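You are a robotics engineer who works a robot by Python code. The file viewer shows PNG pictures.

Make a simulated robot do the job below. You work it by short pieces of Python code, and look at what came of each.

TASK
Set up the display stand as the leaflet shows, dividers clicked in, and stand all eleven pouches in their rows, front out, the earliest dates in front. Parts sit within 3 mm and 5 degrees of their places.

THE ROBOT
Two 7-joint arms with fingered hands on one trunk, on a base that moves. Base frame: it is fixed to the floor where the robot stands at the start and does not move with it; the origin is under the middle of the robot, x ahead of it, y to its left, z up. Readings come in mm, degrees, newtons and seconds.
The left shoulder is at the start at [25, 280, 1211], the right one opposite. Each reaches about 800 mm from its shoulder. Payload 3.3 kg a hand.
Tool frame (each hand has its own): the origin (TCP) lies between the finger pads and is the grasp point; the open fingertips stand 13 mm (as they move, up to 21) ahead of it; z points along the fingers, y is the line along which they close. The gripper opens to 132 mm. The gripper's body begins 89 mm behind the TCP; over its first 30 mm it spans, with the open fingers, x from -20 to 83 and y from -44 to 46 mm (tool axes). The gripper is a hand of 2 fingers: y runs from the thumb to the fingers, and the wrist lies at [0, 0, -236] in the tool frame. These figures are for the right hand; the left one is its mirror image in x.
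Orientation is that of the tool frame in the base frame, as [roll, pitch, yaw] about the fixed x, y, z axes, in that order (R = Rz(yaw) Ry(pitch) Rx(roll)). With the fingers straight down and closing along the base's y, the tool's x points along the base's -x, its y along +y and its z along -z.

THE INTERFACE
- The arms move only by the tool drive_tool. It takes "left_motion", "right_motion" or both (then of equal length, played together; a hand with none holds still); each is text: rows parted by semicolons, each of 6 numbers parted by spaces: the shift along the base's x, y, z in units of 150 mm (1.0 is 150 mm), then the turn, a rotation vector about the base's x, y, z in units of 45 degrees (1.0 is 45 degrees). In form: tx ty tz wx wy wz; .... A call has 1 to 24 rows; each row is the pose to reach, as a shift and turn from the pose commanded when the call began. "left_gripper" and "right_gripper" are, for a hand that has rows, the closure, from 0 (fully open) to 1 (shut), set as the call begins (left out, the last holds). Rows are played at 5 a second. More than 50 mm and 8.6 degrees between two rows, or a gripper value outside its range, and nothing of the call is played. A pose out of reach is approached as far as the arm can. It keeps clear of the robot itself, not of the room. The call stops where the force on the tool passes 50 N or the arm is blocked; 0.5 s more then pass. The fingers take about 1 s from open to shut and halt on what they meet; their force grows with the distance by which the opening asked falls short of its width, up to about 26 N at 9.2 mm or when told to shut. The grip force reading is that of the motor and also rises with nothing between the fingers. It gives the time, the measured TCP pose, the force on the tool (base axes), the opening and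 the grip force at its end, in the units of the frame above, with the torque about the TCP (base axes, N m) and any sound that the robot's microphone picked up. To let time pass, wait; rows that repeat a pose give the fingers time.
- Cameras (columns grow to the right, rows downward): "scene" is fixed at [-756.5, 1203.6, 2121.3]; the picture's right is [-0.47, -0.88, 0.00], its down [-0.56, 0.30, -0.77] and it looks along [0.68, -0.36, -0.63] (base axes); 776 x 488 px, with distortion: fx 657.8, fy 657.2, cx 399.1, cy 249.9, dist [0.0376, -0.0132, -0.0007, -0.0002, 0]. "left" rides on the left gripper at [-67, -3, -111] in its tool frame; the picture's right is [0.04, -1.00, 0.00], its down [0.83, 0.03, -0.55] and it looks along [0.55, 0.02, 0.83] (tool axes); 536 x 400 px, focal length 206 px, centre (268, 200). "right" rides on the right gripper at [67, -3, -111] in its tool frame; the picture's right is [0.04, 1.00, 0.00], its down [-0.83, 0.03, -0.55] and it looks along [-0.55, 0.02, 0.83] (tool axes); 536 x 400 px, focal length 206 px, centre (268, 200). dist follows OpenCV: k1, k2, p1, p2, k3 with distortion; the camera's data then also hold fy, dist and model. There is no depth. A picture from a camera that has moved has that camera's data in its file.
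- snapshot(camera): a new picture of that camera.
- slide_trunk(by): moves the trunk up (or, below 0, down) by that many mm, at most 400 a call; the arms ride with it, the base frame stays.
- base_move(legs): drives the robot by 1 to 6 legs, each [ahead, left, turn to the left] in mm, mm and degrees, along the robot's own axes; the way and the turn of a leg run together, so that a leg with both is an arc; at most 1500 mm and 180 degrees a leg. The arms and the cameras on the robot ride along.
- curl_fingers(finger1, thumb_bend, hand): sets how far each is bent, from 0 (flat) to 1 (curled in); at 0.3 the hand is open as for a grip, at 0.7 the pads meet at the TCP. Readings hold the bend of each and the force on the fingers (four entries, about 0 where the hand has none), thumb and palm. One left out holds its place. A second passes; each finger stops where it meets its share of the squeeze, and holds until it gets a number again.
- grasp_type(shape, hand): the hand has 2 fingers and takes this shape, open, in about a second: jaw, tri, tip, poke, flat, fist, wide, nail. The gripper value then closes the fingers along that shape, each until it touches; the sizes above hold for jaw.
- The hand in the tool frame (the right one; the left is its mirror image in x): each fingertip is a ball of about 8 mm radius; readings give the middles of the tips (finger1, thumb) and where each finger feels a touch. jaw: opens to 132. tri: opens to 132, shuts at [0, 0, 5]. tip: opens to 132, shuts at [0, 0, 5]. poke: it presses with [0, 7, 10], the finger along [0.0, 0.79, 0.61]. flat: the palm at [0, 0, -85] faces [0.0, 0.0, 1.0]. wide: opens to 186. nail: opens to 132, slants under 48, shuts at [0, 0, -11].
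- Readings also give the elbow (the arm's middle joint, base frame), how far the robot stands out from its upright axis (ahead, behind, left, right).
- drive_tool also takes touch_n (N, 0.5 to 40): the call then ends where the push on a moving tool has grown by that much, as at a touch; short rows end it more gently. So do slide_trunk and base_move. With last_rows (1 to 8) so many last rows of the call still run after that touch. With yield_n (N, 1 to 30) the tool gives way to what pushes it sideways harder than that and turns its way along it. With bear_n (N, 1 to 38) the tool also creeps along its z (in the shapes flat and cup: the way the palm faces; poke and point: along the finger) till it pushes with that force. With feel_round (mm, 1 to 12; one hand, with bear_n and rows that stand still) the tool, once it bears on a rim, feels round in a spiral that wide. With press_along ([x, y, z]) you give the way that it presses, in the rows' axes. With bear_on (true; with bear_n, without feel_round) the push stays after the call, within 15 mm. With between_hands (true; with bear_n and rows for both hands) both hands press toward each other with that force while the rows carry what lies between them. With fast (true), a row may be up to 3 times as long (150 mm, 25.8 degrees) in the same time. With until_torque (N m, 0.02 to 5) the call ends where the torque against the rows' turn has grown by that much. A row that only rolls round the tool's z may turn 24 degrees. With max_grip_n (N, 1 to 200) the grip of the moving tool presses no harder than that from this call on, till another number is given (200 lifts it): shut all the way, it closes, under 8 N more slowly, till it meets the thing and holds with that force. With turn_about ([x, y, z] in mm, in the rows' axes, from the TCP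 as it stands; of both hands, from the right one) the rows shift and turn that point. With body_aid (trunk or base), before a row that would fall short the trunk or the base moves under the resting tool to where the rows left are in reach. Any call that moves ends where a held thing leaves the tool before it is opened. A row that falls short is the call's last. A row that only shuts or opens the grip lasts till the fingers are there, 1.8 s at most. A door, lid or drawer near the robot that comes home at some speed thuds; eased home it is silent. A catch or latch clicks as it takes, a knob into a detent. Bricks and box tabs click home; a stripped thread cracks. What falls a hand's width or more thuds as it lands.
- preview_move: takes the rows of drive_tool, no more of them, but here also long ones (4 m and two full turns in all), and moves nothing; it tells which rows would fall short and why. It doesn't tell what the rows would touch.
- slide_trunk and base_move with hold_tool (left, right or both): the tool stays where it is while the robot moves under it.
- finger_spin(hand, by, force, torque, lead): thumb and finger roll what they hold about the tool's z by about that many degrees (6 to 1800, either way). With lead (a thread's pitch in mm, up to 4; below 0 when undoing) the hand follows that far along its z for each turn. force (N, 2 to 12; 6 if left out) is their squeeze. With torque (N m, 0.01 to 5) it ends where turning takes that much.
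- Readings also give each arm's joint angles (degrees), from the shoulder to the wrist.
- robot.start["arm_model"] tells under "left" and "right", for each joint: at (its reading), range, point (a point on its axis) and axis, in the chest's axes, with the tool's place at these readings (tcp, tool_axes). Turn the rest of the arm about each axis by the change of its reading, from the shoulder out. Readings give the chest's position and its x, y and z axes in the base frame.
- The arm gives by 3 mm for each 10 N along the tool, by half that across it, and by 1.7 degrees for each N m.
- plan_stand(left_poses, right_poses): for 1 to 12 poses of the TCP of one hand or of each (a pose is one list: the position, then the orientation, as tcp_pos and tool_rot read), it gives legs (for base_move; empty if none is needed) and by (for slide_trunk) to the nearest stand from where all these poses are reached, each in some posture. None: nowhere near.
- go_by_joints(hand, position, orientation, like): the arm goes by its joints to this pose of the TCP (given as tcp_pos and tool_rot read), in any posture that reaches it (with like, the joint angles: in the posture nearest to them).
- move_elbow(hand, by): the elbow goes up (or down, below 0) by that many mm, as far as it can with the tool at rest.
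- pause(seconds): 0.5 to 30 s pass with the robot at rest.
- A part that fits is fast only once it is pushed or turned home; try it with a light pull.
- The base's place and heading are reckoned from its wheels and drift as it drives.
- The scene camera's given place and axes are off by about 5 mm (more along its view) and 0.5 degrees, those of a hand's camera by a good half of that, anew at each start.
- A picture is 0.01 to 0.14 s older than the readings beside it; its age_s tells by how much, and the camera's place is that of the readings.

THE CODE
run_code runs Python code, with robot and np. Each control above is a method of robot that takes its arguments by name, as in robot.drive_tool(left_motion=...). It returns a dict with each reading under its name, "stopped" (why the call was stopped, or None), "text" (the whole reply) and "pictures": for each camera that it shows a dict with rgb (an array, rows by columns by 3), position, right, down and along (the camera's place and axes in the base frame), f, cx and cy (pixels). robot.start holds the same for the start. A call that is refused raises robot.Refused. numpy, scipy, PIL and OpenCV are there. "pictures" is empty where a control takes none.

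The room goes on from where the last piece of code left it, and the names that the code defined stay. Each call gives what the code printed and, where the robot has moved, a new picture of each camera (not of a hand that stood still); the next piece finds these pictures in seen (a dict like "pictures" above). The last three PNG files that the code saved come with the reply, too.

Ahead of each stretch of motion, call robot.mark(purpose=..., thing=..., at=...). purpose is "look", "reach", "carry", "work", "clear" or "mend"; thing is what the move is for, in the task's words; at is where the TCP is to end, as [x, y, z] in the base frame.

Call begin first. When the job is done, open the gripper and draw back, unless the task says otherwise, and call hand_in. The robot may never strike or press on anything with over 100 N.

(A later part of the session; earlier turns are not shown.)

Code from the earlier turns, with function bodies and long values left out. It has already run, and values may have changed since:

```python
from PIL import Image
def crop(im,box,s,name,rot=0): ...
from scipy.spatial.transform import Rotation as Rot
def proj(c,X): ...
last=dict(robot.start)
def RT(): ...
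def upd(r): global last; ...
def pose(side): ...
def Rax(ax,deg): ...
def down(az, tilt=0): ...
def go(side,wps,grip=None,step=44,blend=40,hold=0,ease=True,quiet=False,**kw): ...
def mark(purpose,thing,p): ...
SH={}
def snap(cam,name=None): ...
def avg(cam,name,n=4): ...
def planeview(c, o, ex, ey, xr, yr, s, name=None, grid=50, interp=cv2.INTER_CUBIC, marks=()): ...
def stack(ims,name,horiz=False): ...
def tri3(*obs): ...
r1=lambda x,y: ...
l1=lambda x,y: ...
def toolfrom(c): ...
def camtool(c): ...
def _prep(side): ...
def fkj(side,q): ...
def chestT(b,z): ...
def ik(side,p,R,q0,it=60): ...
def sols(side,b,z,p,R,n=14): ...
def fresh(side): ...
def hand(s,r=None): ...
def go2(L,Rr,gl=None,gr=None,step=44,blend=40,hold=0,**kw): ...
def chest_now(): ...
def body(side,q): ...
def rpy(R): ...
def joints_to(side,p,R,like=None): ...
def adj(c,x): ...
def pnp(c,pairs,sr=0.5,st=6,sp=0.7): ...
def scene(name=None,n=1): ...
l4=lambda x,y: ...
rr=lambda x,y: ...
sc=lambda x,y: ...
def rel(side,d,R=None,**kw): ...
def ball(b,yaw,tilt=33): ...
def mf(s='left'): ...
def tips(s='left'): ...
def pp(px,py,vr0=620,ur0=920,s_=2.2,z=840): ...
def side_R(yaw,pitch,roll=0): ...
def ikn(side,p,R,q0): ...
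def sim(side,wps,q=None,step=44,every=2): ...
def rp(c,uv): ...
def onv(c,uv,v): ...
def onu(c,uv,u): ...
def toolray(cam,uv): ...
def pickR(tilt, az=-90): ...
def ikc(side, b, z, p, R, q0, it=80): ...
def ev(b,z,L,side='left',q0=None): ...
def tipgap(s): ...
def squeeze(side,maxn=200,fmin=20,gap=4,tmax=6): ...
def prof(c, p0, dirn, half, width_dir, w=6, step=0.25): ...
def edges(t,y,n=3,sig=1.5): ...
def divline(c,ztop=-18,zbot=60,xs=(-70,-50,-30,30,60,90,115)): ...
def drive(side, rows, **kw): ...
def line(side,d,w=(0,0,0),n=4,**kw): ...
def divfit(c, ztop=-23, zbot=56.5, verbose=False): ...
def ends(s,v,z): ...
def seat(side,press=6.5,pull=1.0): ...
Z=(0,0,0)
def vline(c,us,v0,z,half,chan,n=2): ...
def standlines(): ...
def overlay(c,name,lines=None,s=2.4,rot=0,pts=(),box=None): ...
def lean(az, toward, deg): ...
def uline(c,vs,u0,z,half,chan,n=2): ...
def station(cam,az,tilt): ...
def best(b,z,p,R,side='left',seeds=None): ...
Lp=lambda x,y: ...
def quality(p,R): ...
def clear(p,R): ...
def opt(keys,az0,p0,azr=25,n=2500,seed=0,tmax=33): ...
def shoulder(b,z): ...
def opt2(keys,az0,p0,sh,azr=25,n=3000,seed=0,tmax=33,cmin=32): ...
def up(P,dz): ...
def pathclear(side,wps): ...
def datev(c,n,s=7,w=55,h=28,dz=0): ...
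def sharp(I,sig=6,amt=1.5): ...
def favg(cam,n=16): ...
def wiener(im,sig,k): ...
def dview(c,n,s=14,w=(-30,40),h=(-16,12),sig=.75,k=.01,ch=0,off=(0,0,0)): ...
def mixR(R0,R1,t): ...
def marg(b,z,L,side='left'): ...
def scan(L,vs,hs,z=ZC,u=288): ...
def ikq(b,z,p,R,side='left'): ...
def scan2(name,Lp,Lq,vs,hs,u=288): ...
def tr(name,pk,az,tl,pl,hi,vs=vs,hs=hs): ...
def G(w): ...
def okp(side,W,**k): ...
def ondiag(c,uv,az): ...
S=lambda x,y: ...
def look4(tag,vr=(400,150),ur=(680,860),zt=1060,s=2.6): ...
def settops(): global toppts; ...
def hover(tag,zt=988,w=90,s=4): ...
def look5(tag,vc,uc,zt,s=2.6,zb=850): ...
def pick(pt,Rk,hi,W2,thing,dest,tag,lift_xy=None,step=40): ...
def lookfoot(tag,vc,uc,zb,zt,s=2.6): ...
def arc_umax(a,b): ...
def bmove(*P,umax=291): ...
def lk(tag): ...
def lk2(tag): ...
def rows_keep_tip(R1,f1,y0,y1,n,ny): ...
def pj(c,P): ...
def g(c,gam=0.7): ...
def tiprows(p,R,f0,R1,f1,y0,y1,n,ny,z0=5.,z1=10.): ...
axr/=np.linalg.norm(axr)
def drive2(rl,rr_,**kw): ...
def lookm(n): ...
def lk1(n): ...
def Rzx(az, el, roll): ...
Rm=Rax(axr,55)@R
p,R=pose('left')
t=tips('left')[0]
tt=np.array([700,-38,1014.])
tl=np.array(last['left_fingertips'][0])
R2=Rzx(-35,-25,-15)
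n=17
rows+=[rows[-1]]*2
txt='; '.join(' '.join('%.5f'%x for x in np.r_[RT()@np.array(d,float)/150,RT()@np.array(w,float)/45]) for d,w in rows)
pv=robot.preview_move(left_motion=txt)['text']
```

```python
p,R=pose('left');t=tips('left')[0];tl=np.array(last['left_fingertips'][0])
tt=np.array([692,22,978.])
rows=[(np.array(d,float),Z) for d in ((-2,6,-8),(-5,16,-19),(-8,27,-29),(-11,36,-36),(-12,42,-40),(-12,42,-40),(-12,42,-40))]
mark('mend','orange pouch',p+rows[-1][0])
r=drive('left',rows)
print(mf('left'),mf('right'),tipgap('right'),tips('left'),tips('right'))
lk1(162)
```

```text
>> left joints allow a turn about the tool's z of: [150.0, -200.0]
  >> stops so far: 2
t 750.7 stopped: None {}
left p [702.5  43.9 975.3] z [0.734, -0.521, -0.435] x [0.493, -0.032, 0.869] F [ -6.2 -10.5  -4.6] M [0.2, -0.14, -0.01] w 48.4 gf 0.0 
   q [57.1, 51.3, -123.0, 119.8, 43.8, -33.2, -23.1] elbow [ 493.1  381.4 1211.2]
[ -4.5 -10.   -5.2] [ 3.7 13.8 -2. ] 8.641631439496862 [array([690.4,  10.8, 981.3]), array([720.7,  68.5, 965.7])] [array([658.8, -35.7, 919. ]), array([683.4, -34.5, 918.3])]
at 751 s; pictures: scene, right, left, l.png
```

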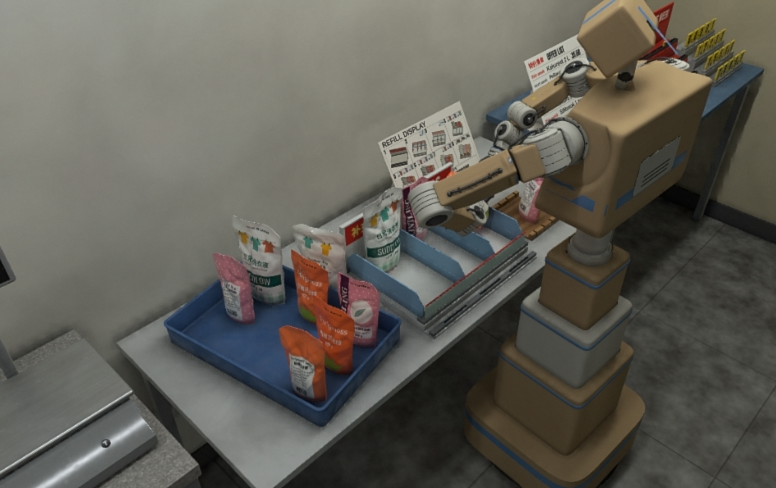

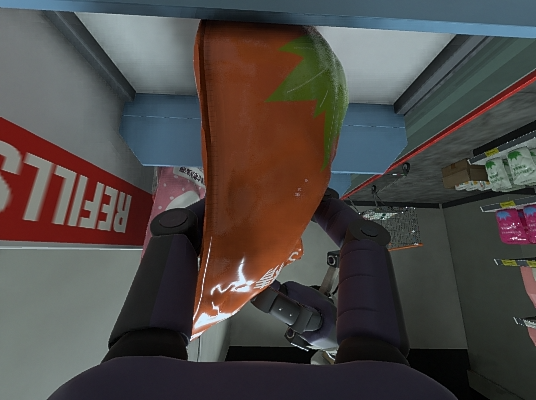

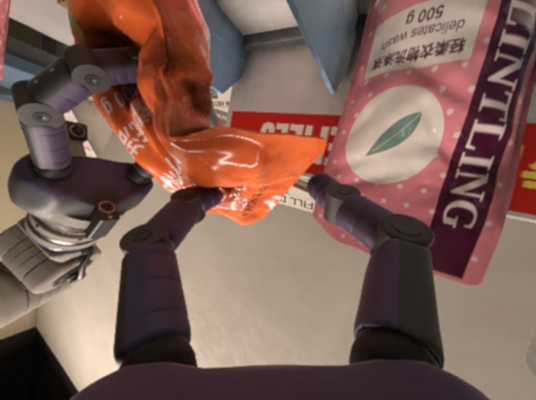

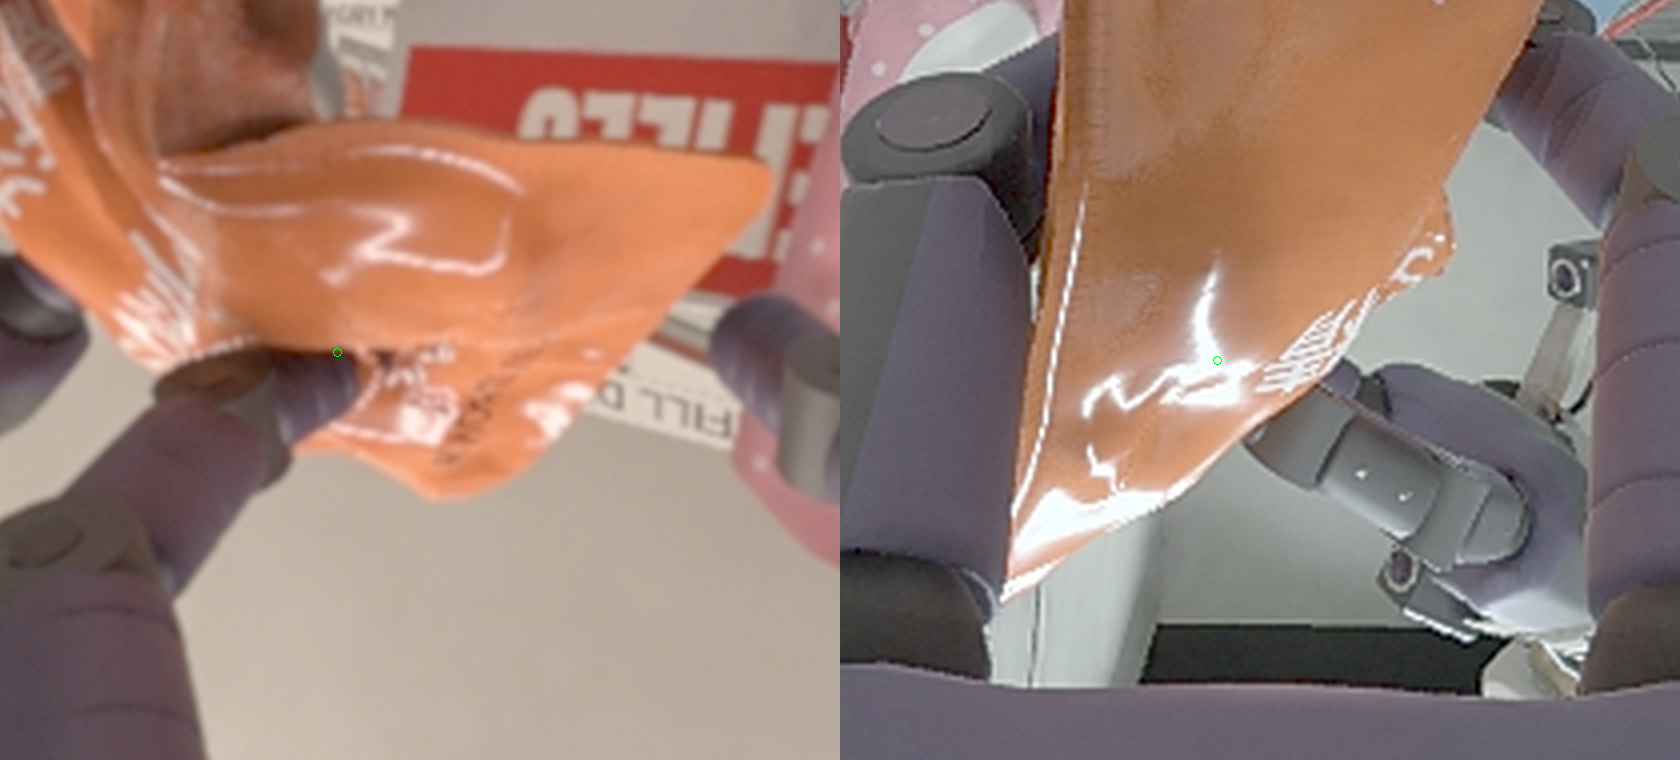

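```python
p,R=pose('left');t=tips('left')[0];tl=np.array(last['left_fingertips'][0])
def rollrows(R2,dt,n,hold=2):
    p,R=pose('left');t=tips('left')[0];tl=np.array(last['left_fingertips'][0]);rows=[]
    for i in range(1,n+1):
        s=i/n;s=0.5*s+0.5*(3*s*s-2*s**3);Rt=mixR(R,R2,s);f=t+np.array(dt)*s
        rows.append((f-Rt@tl-p,Rot.from_matrix(Rt@R.T).as_rotvec(degrees=True)))
    return rows+[rows[-1]]*hold
def pvrows(side,rows):
    txt='; '.join(' '.join('%.5f'%x for x in np.r_[RT()@np.array(d,float)/150,RT()@np.array(w,float)/45]) for d,w in rows)
    return robot.preview_move(**{side+'_motion':txt})['text']
R2=Rax([1,0.3,0],8)@lean(290,200,35)
rows=rollrows(R2,(0,2,0),17);print(np.linalg.norm(rows[-1][1]));pv=pvrows('left',rows);print(pv)
if 'every row is in reach' in pv:
    mark('mend','orange pouch',p+rows[-1][0])
    r=drive('left',rows)
    print(mf('left'),mf('right'),tipgap('right'),tips('left'),tips('right'))
lk1(163)
```

```text
88.58461878816367
every row is in reach
left fingertips at the last pose, as now bent (base frame): [[657.0, 229.0, 987.0], [700.0, 257.0, 1023.0]]
  >> left joints allow a turn about the tool's z of: [40.0, -130.0]
  >> stops so far: 2
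t 757.7 stopped: None {}
left p [ 714.7   15.3 1007.8] z [0.509, 0.29, -0.811] x [0.345, -0.931, -0.117] F [ -7.2 -10.5  -6.8] M [-0.29, 0.02, 0.14] w 43.4 gf 0.0 
   q [105.3, -13.9, -126.9, 100.0, -77.4, -13.0, 44.7] elbow [ 585.1   71.7 1391.8]
[ -6.8 -10.2  -7.5] [ 6.8 15.3  2.5] 8.641631439496862 [array([694.4,  11. , 986.7]), array([ 742.1,   23.8, 1022.3])] [array([659.2, -36.9, 921.3]), array([683.8, -35.6, 920.6])]
at 758 s; pictures: scene, left, l.png
```

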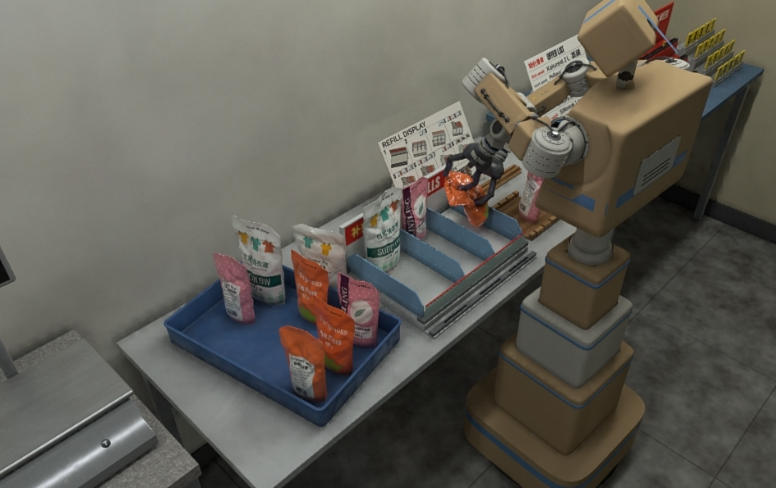

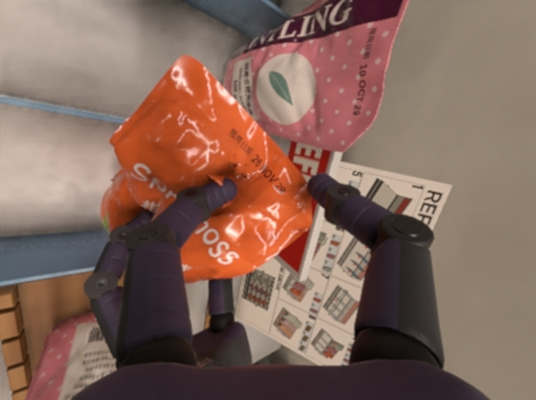

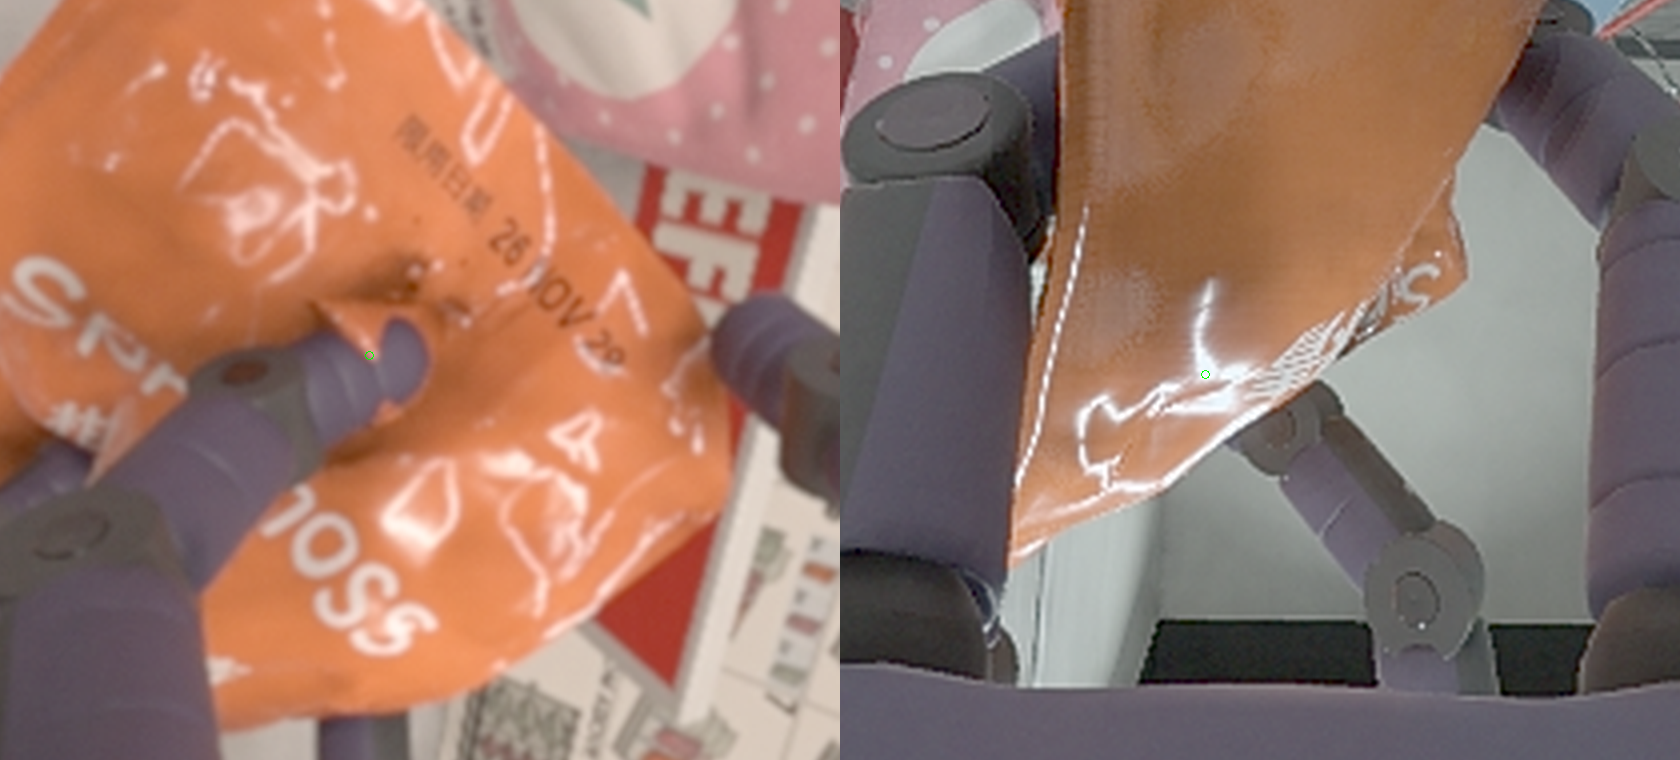

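```python
P=np.array([700,-27,1000.])
best_=[]
for k,c in SH.items():
    if c.get('cam') not in('left','right'): continue
    for nm,X,n in (('O3',np.array([595,631,940.]),np.array([-0.1,1,0])),('O4',np.array([776,553,940.]),np.array([-0.07,1,0])),('O2b',np.array([575,747,940.]),np.array([0.24,-1,0]))):
        d=c['position']-X;dist=np.linalg.norm(d)
        if (-d)@c['along']<50: continue
        q=proj(c,X)[0]
        if 20<q[0]<516 and 20<q[1]<330: best_.append((round(d@n/dist/dist*1000,2),k,nm,round(dist)))
print(sorted(best_)[::-1][:14])
```

```text
[(np.float64(4.26), 'L122', 'O4', 162), (np.float64(4.19), 'L123', 'O4', 162), (np.float64(4.08), 'L117', 'O4', 167), (np.float64(3.52), 'L121', 'O4', 173), (np.float64(2.88), 'L92', 'O4', 206), (np.float64(2.81), 'L93', 'O4', 238), (np.float64(2.61), 'L94', 'O4', 328), (np.float64(2.55), 'L94', 'O3', 271), (np.float64(2.47), 'L120', 'O4', 215), (np.float64(2.47), 'L119', 'O4', 215), (np.float64(2.46), 'L118', 'O4', 215), (np.float64(2.34), 'L128', 'O4', 311), (np.float64(1.89), 'L116', 'O4', 245), (np.float64(1.53), 'L89', 'O2b', 458)]
at 758 s; pictures: none, as the robot has not moved
```

```python
ims=[]
for k,X,ex in (('L94',(595,631,0),(1,.1,0)),('L94',(776,553,0),(1,.07,0)),('L128',(776,553,0),(1,.07,0)),('L120',(776,553,0),(1,.07,0))):
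    c=SH[k];ims.append(planeview(dict(c,rgb=g(c,.7)),X,np.array(ex)/np.linalg.norm(ex),(0,0,1),(-80,80),(1000,820),2.6,grid=20))
stack(ims,'l.png',True)
c=SH['L163'];Image.fromarray(g(c,.8)).crop((90,40,340,300)).resize((1000,1040),Image.LANCZOS).save('r.png')
print(c['position'],c['along'],tips('left')[0])
```

```text
[ 638.2   46.5 1107. ] [ 0.6 -0.3 -0.8] [694.4  11.  986.7]
at 758 s; pictures: l.png, r.png
```

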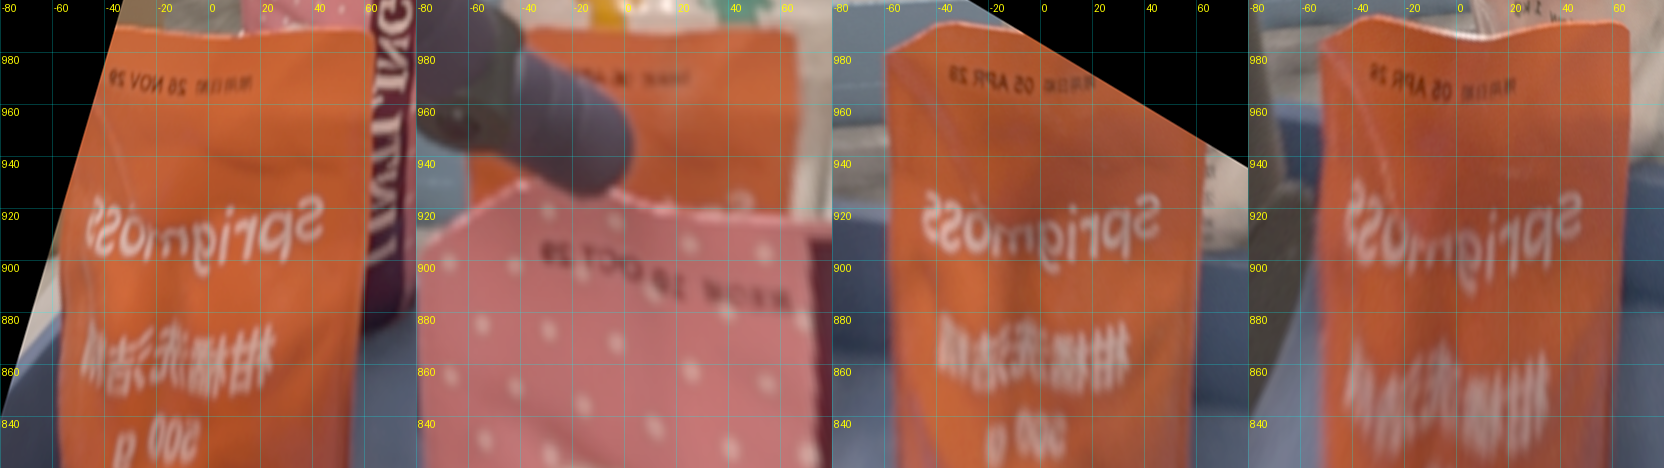

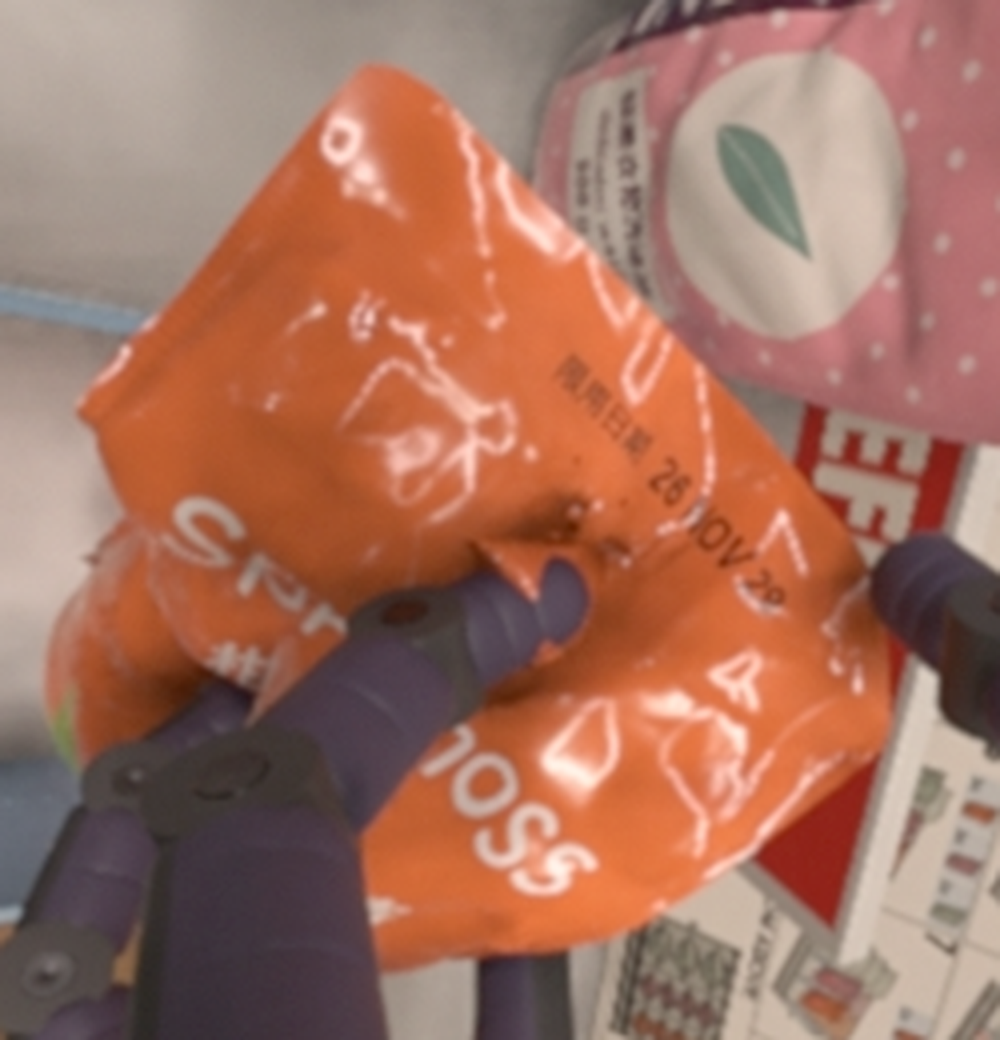

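```python
p,R=pose('left');t=tips('left')[0]
dl=np.array([-18,-50,-34.]);dr=np.array([2,0,-20.])
fr=[.1,.28,.48,.68,.86,1,1,1]
mark('mend','orange pouch',p+dl)
r=drive2([(dl*np.array([k,k,k**1.6]),Z) for k in fr],[(dr*k**1.6,Z) for k in fr])
print(mf('left'),mf('right'),tipgap('right'),tips('left'),tips('right'))
lk1(164);cs=scene('S164',3);crop(cs['rgb'],(400,110,540,250),6,'s.png')
```

```text
>> left hand out of reach, approached as far as the arm can: row 4 (row 4: the arm would meet the robot's body; short by 3.0 mm and 0.0 degrees)
  >> left joints allow a turn about the tool's z of: [0.0, -130.0]
  >> right joints allow a turn about the tool's z of: [260.0, -170.0]
  >> stops so far: 2
t 759.8 stopped: None {}
left p [706.   -9.1 994.2] z [0.512, 0.302, -0.804] x [0.344, -0.93, -0.131] F [-3.   2.  -0.5] M [0.0, 0.01, -0.03] w 41.2 gf 0.0 
   q [99.0, -17.7, -123.8, 92.4, -82.9, -14.8, 42.9] elbow [ 583.3   53.3 1362.3]
right p [675.9 -43.9 912.8] z [-0.002, 0.678, -0.735] x [-0.009, -0.735, -0.678] F [2.5 4.4 0.8] M [0.13, 0.3, -0.19] w 8.2 gf 17.8 
   q [74.9, 4.3, -116.1, 70.1, -20.5, 12.5, -22.4] elbow [ 567.3 -394.6 1245.8]
[-3.   2.  -0.5] [2.5 4.4 0.8] 7.812181756403593 [array([689.7, -13.4, 977.5]), array([ 735.1,   -0.3, 1009.3])] [array([659.6, -41. , 909.4]), array([683.3, -39.4, 907.7])]
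at 761 s; pictures: scene, right, left, l.png, s.png
```

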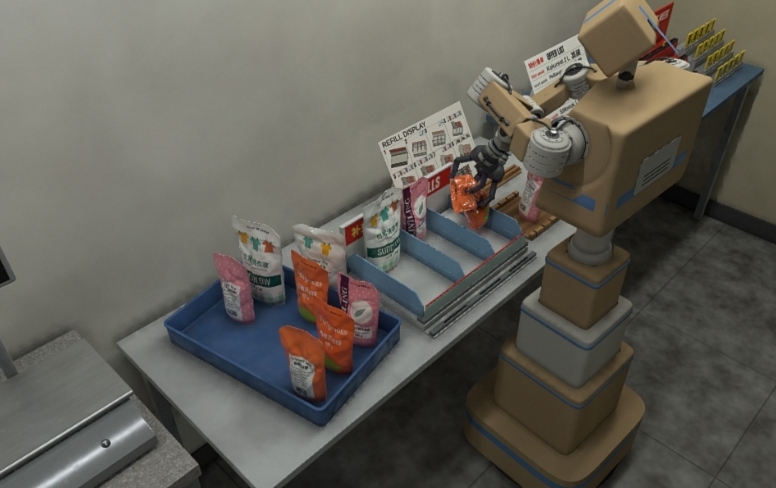

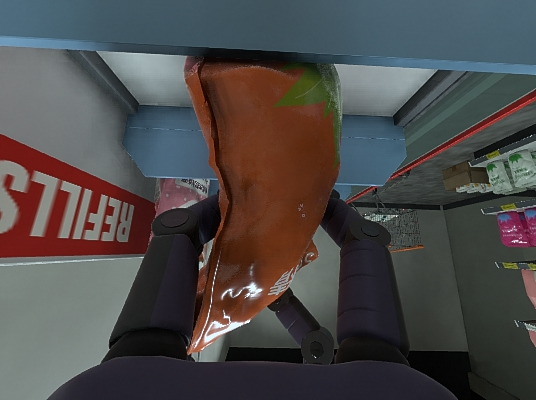

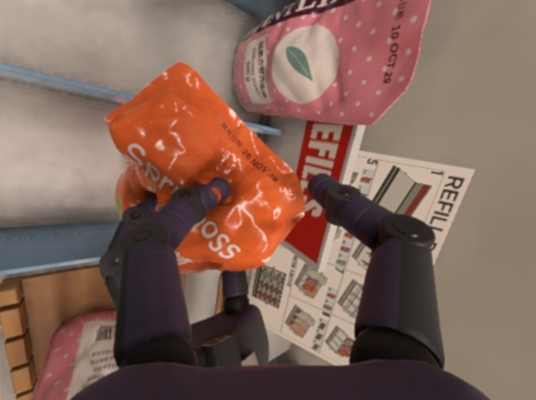

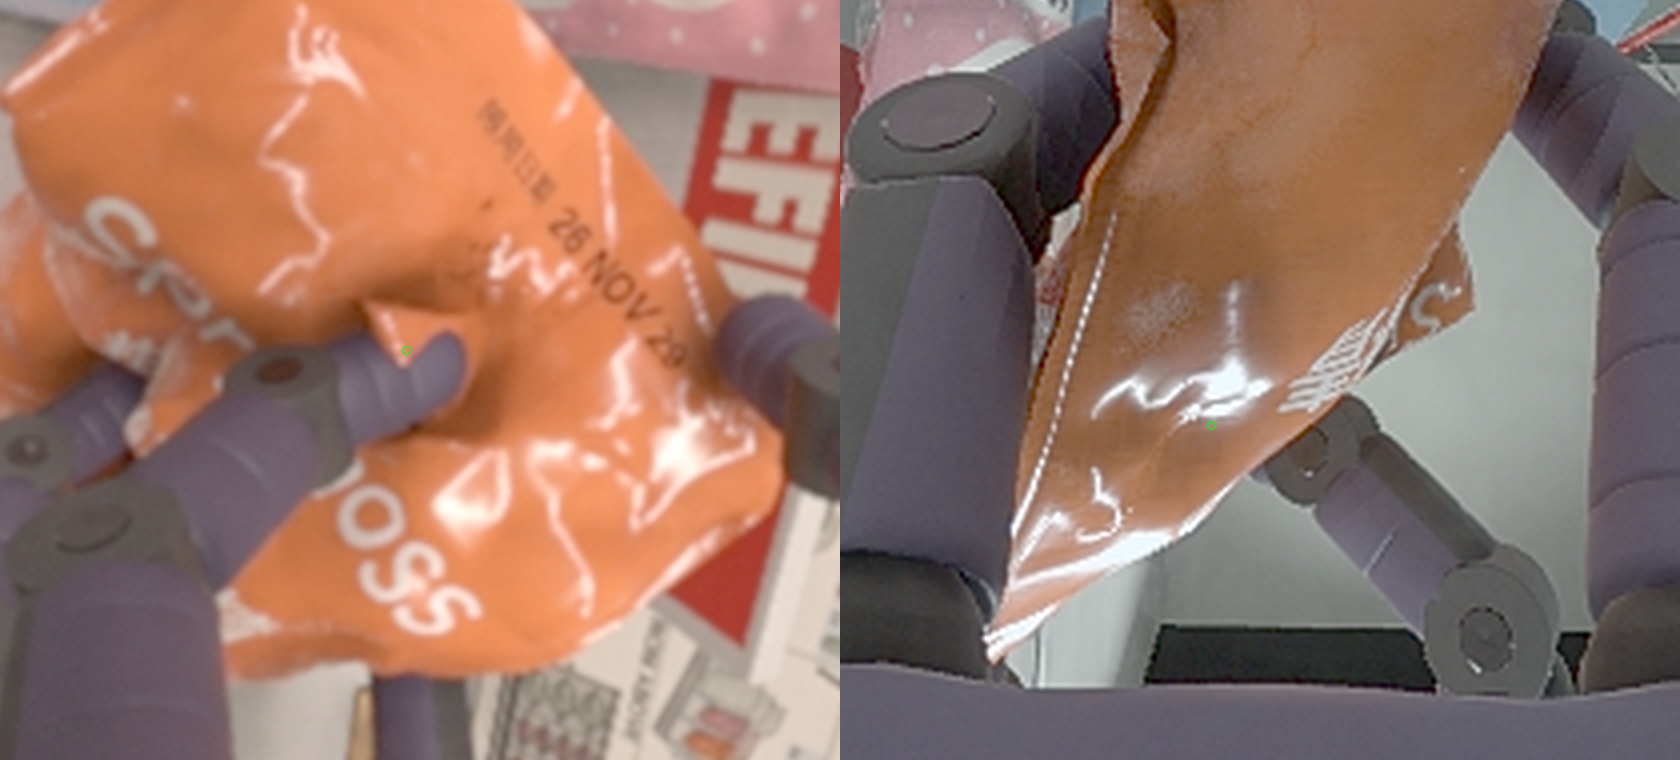

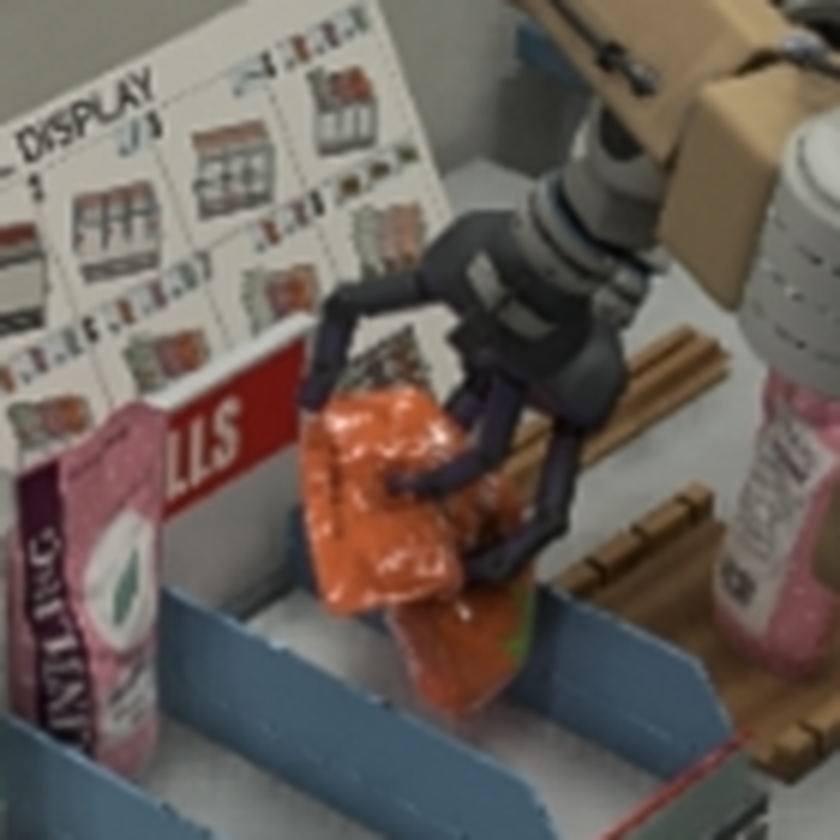

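```python
p,R=pose('right')
W=[(p+np.array([-6,-45,22.]),R),(p+np.array([-30,-85,75.]),down(-110,45))]
print(okp('right',W))
mark('mend','orange pouch',W[-1][0])
r=drive('right',[(Z,Z),((0,-2,1),Z),((-1,-10,5),Z)],right_gripper=G(72))
r=go('right',W,step=30)
print(mf('left'),mf('right'),tips('left'),tips('right'))
lk1(165);cs=scene('S165',3);crop(cs['rgb'],(400,110,540,250),6,'s.png')
```

```text
5 rows: every row is in reach
right fingertips at the last pose, as now bent (base frame): [[638.0, 77.0, 983.0], [662.0, 77.0, 982.0]]
True
  >> right joints allow a turn about the tool's z of: [260.0, -170.0]
  >> stops so far: 2
t 767.0 stopped: None {}
right p [675.3 -56.3 916.4] z [-0.002, 0.677, -0.736] x [0.003, -0.736, -0.677] F [ 0.7 -1.   1.1] M [0.0, 0.01, 0.03] w 72.1 gf 0.0 
   q [76.0, 6.7, -116.0, 73.4, -20.9, 11.7, -23.0] elbow [ 567.4 -405.7 1252.1]
  >> right joints allow a turn about the tool's z of: [190.0, -180.0]
  >> stops so far: 2
t 769.6 stopped: None {}
right p [ 645.5 -128.   986.9] z [0.248, 0.662, -0.707] x [-0.242, -0.664, -0.707] F [ 0.4 -0.9 -0.3] M [-0.03, -0.05, -0.01] w 72.1 gf 0.0 
   q [80.8, 29.6, -112.4, 112.8, -20.3, -18.6, -7.4] elbow [ 542.8 -514.8 1280.7]
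[ 0.8 -0.7 -4.5] [ 0.4 -0.9 -0.3] [array([683.6, -14.6, 967.5]), array([ 733.7,   -2.2, 1006.3])] [array([ 605.2, -109.5,  983.6]), array([ 689.2, -140.6,  984.2])]
at 771 s; pictures: scene, right, l.png, s.png
```

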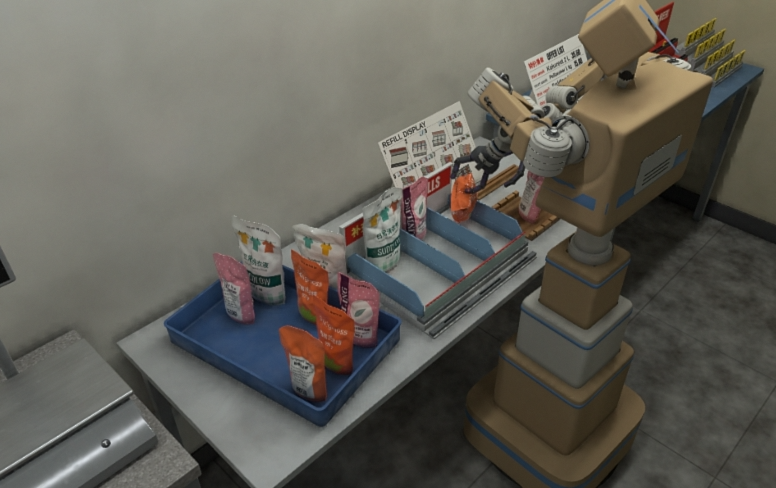

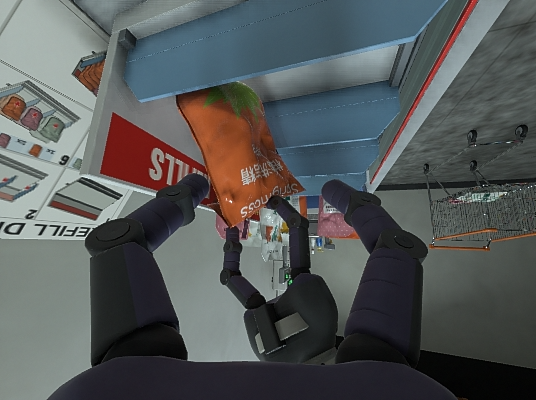

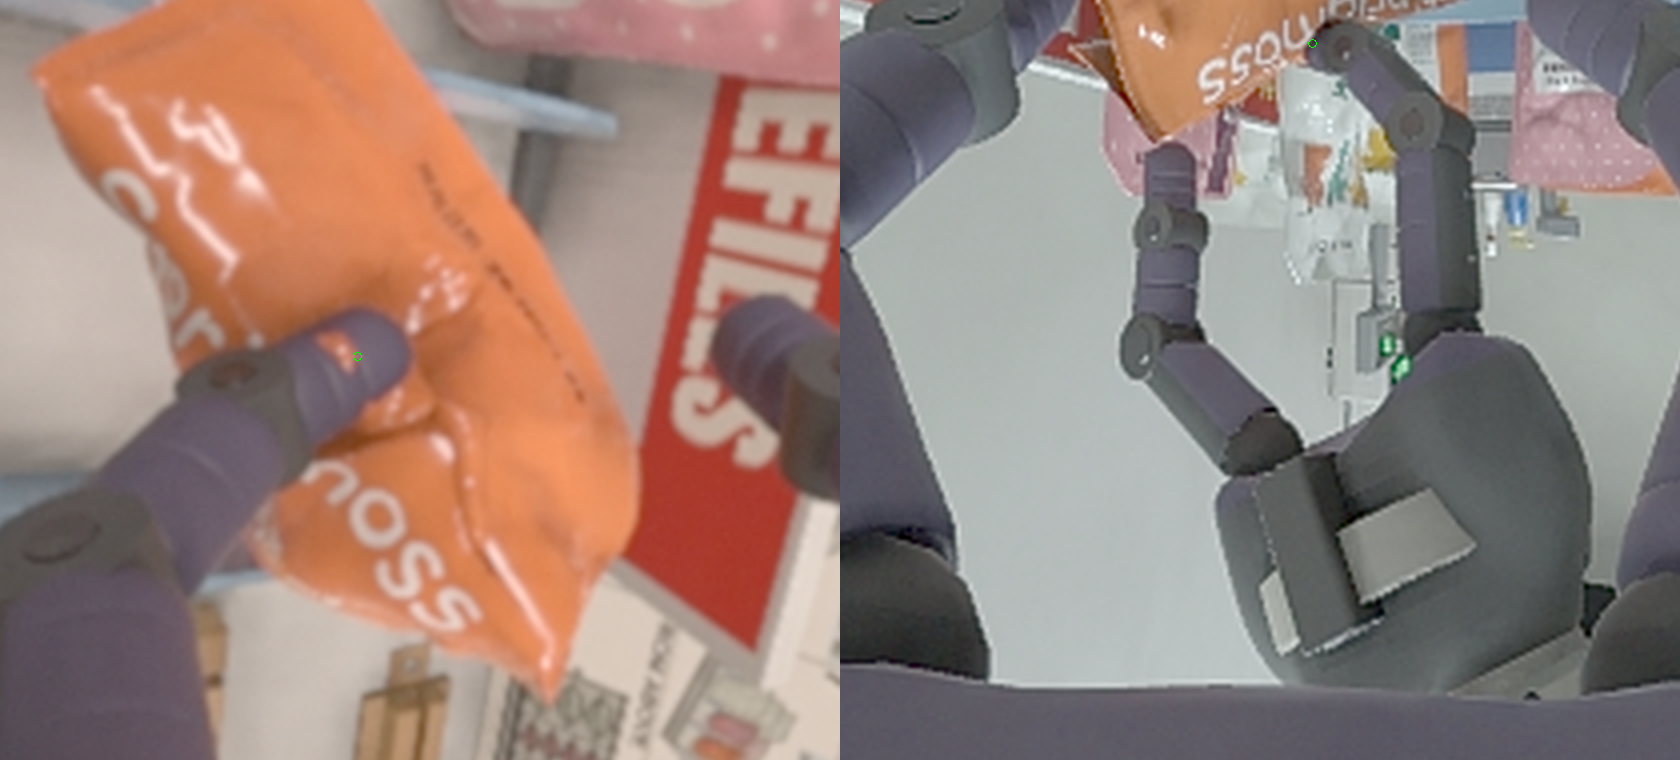

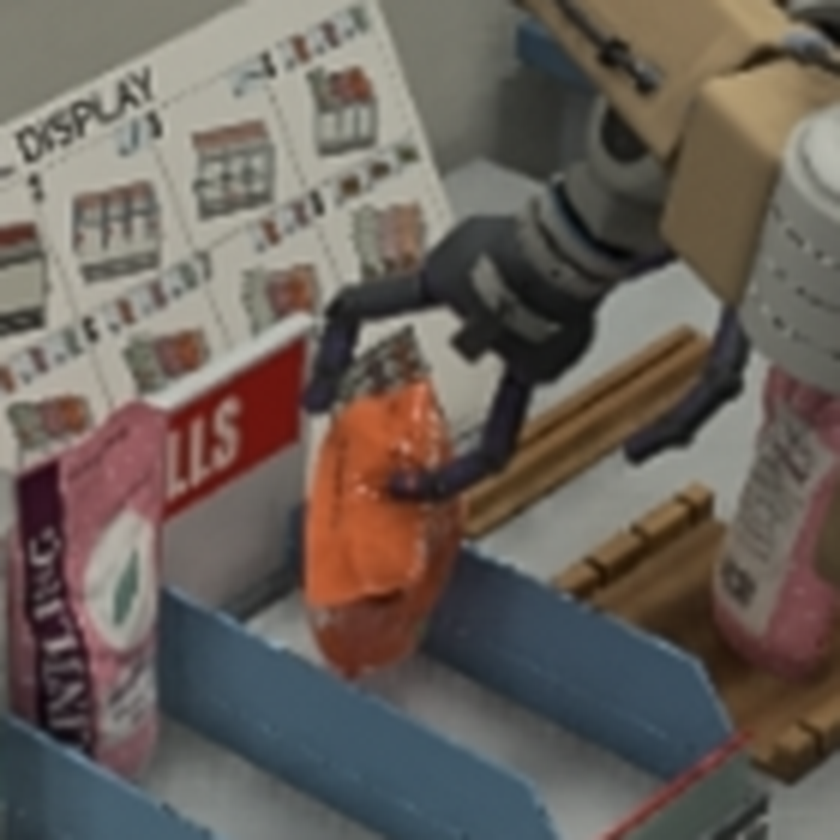

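```python
p,R=pose('left');f0=tips('left')[0]
for xa,ln,tt in ((335,12,(672,-30,968)),(330,8,(680,-30,968)),(325,12,(690,-30,968))):
    R1=lean(xa,xa+90,ln);rows=tiprows(p,R,f0,R1,np.array(tt,float),35,44,13,1,5.,6.)
    p2=p+rows[-1][0]
    print(xa,ln,np.linalg.norm(rows[-1][1]).round(),p2.round(),'cam',(p2+R1@np.array([-67,-3,-111])).round(),'wrist',(p2-236*R1[:,2]).round(),'thumb',(p2+R1@np.array([0,-44,5])).round(),'kn',(p2+R1@np.array([0,-68,-42])).round());print(pvrows('left',rows))
```

```text
335 12 67.0 [691.  10. 965.] cam [ 641.   62. 1073.] wrist [ 711.   55. 1196.] thumb [708.  48. 951.] kn [723.  78. 992.]
every row is in reach
left fingertips at the last pose, as now bent (base frame): [[650.0, 190.0, 968.0], [657.0, 252.0, 956.0]]
330 8 61.0 [702.   8. 968.] cam [ 653.   58. 1077.] wrist [ 719.   37. 1202.] thumb [724.  46. 957.] kn [ 739.   72. 1000.]
every row is in reach
left fingertips at the last pose, as now bent (base frame): [[658.0, 193.0, 969.0], [671.0, 254.0, 961.0]]
325 12 61.0 [715.   6. 965.] cam [ 675.   66. 1073.] wrist [ 744.   46. 1196.] thumb [739.  41. 951.] kn [759.  68. 992.]
every row is in reach
left fingertips at the last pose, as now bent (base frame): [[669.0, 196.0, 968.0], [687.0, 255.0, 956.0]]
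at 774 s; pictures: scene
```

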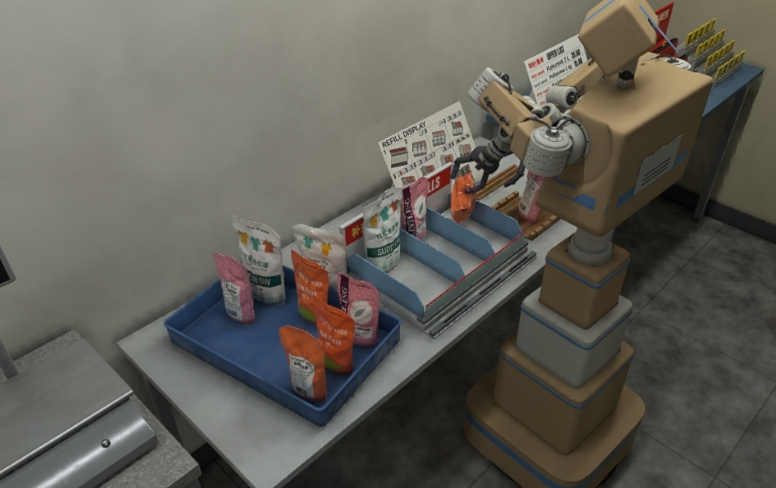

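```python
R1=lean(335,65,12)
rows=tiprows(p,R,f0,R1,np.array([672,-30,970.]),35,44,14,1,5.,6.);rows+=[rows[-1]]*3
mark('mend','orange pouch',p+rows[-1][0])
r=drive('left',rows,left_gripper=G(72))
print(mf('left'),tips('left'),last['left_bend'])
def lk2_(n,box=(170,130,370,310)):
    c=snap('left','L%d'%n);A_=overlay(dict(c,rgb=g(c,0.6)),None,lines=[],s=4,pts=[tips('left')[0]],box=(100,100,300,280))
    c=snap('right','R%d'%n);B_=overlay(dict(c,rgb=g(c,0.5)),None,lines=[],s=4,pts=[tips('left')[0]],box=box)
    stack([A_,B_],'l.png',True)
lk2_(166);cs=scene('S166',3);crop(cs['rgb'],(400,110,540,250),6,'s.png')
```

```text
>> left joints allow a turn about the tool's z of: [230.0, -130.0]
  >> stops so far: 2
t 777.3 stopped: None {}
left p [690.9  10.1 968.1] z [-0.089, -0.19, -0.978] x [0.906, -0.423, 0.0] F [ 0.1  0.3 -4.8] M [0.15, 0.03, 0.02] w 73.1 gf 0.1 
   q [91.7, 18.7, -109.6, 86.1, -62.2, 10.9, 46.6] elbow [ 609.1  229.1 1334.8]
[-0.2 -0.3 -5. ] [array([672.2, -30. , 971.1]), array([709.4,  49.3, 954.5])] [0.48, 0.48]
at 777 s; pictures: scene, left, l.png, s.png
```

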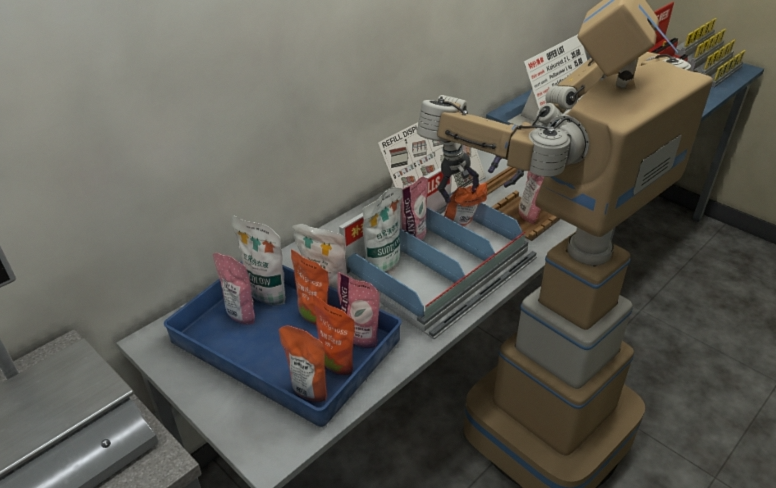

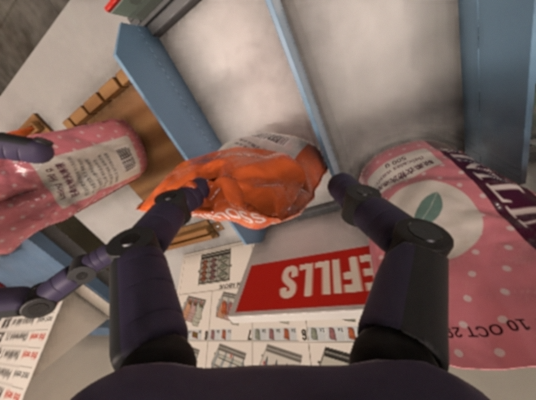

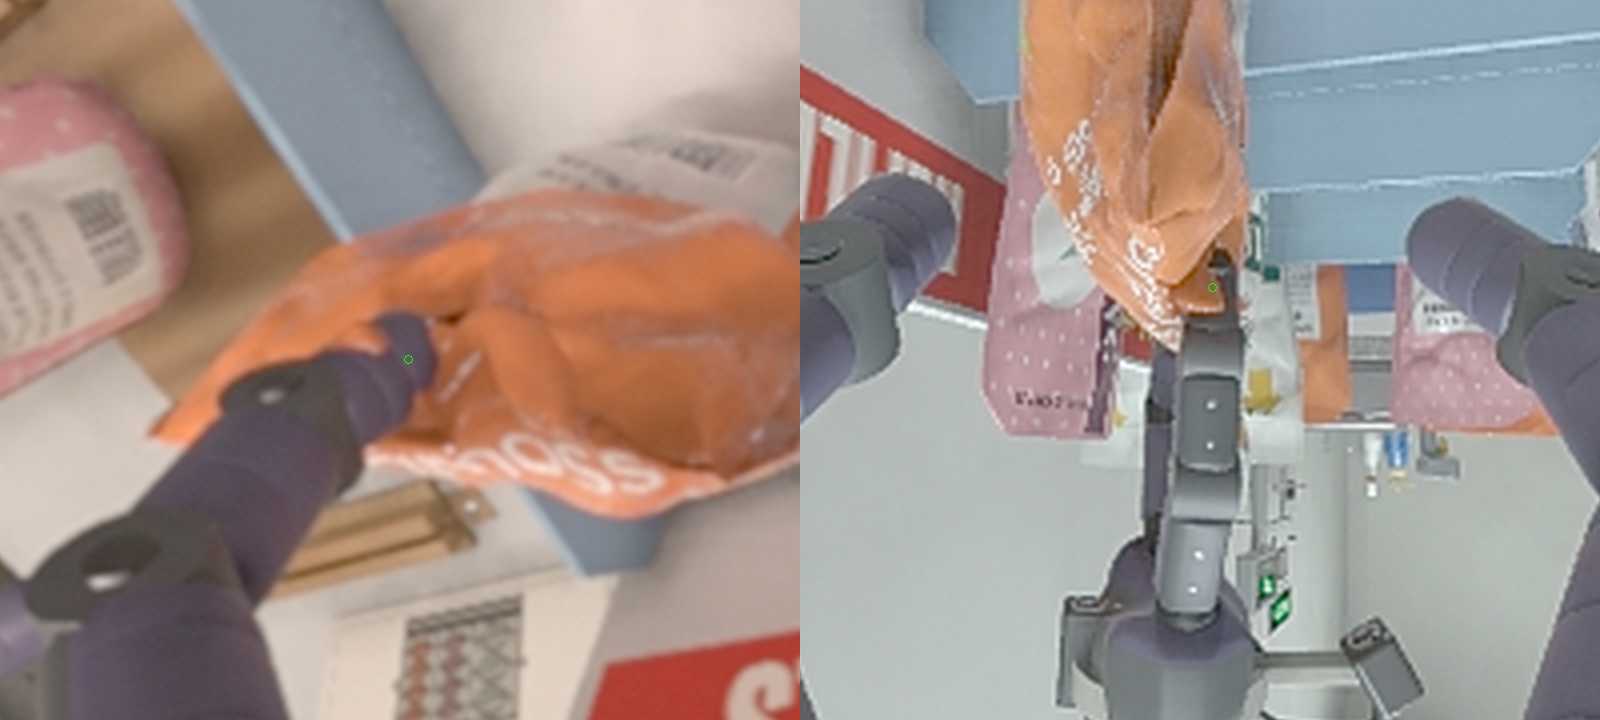

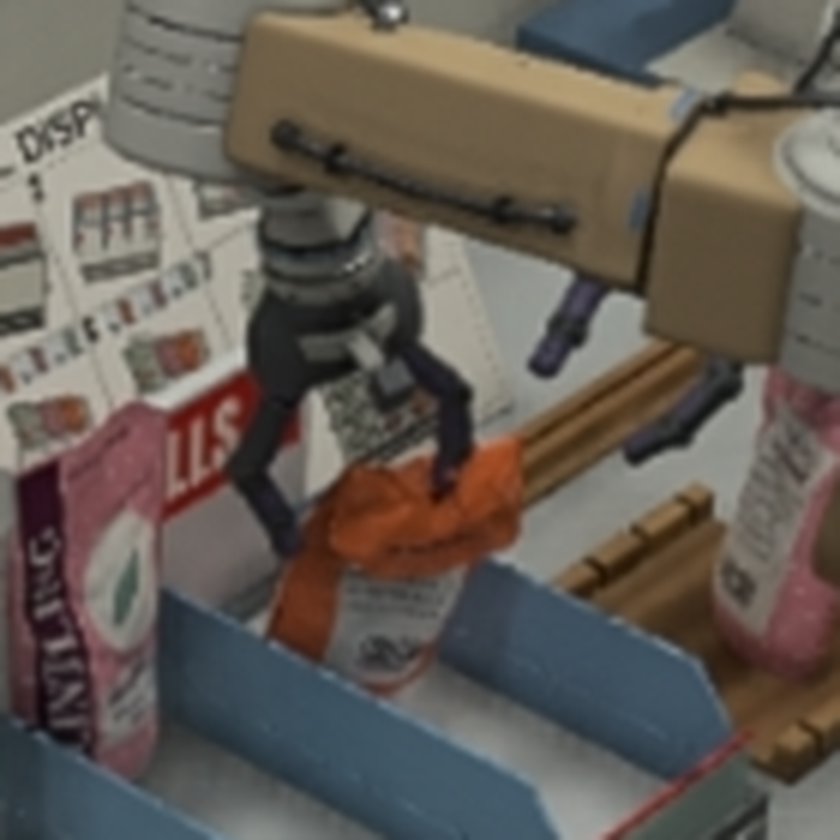

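```python
R1=lean(288,18,12)
rows=rollrows(R1,(-12,-4,-2),10,hold=3)
pv=pvrows('left',rows);print(pv)
assert 'every row' in pv
mark('mend','orange pouch',pose('left')[0]+rows[-1][0])
r=drive('left',rows)
print(mf('left'),tips('left'))
t=tips('left')[0]
Rr=down(-115,50);tp=t+np.array([0,0,20.])-5*Rr[:,2]
print(tp,okp('right',[(tp-50*Rr[:,2],Rr),(tp,Rr)]))
lk2_(167);cs=scene('S167',3);crop(cs['rgb'],(400,110,540,250),6,'s.png')
```

```text
every row is in reach
left fingertips at the last pose, as now bent (base frame): [[638.0, 170.0, 970.0], [709.0, 221.0, 952.0]]
  >> left joints allow a turn about the tool's z of: [190.0, -190.0]
  >> stops so far: 2
t 780.0 stopped: None {}
left p [702.6 -21.2 965.7] z [-0.19, -0.072, -0.979] x [0.314, -0.949, 0.009] F [ 0.4  0.4 -5.2] M [0.03, -0.1, -0.02] w 72.0 gf 0.0 
   q [95.6, -0.8, -123.9, 63.9, -60.5, 30.7, -0.4] elbow [ 610.7  131.7 1344.9]
[-0.3  0.3 -4.8] [array([660.8, -35.2, 969.8]), array([744. ,  -7.8, 952.4])]
3 rows: every row is in reach
right fingertips at the last pose, as now bent (base frame): [[596.0, 175.0, 990.0], [684.0, 163.0, 991.0]]
[659.1 -38.7 993.1] True
at 782 s; pictures: scene, left, l.png, s.png
```

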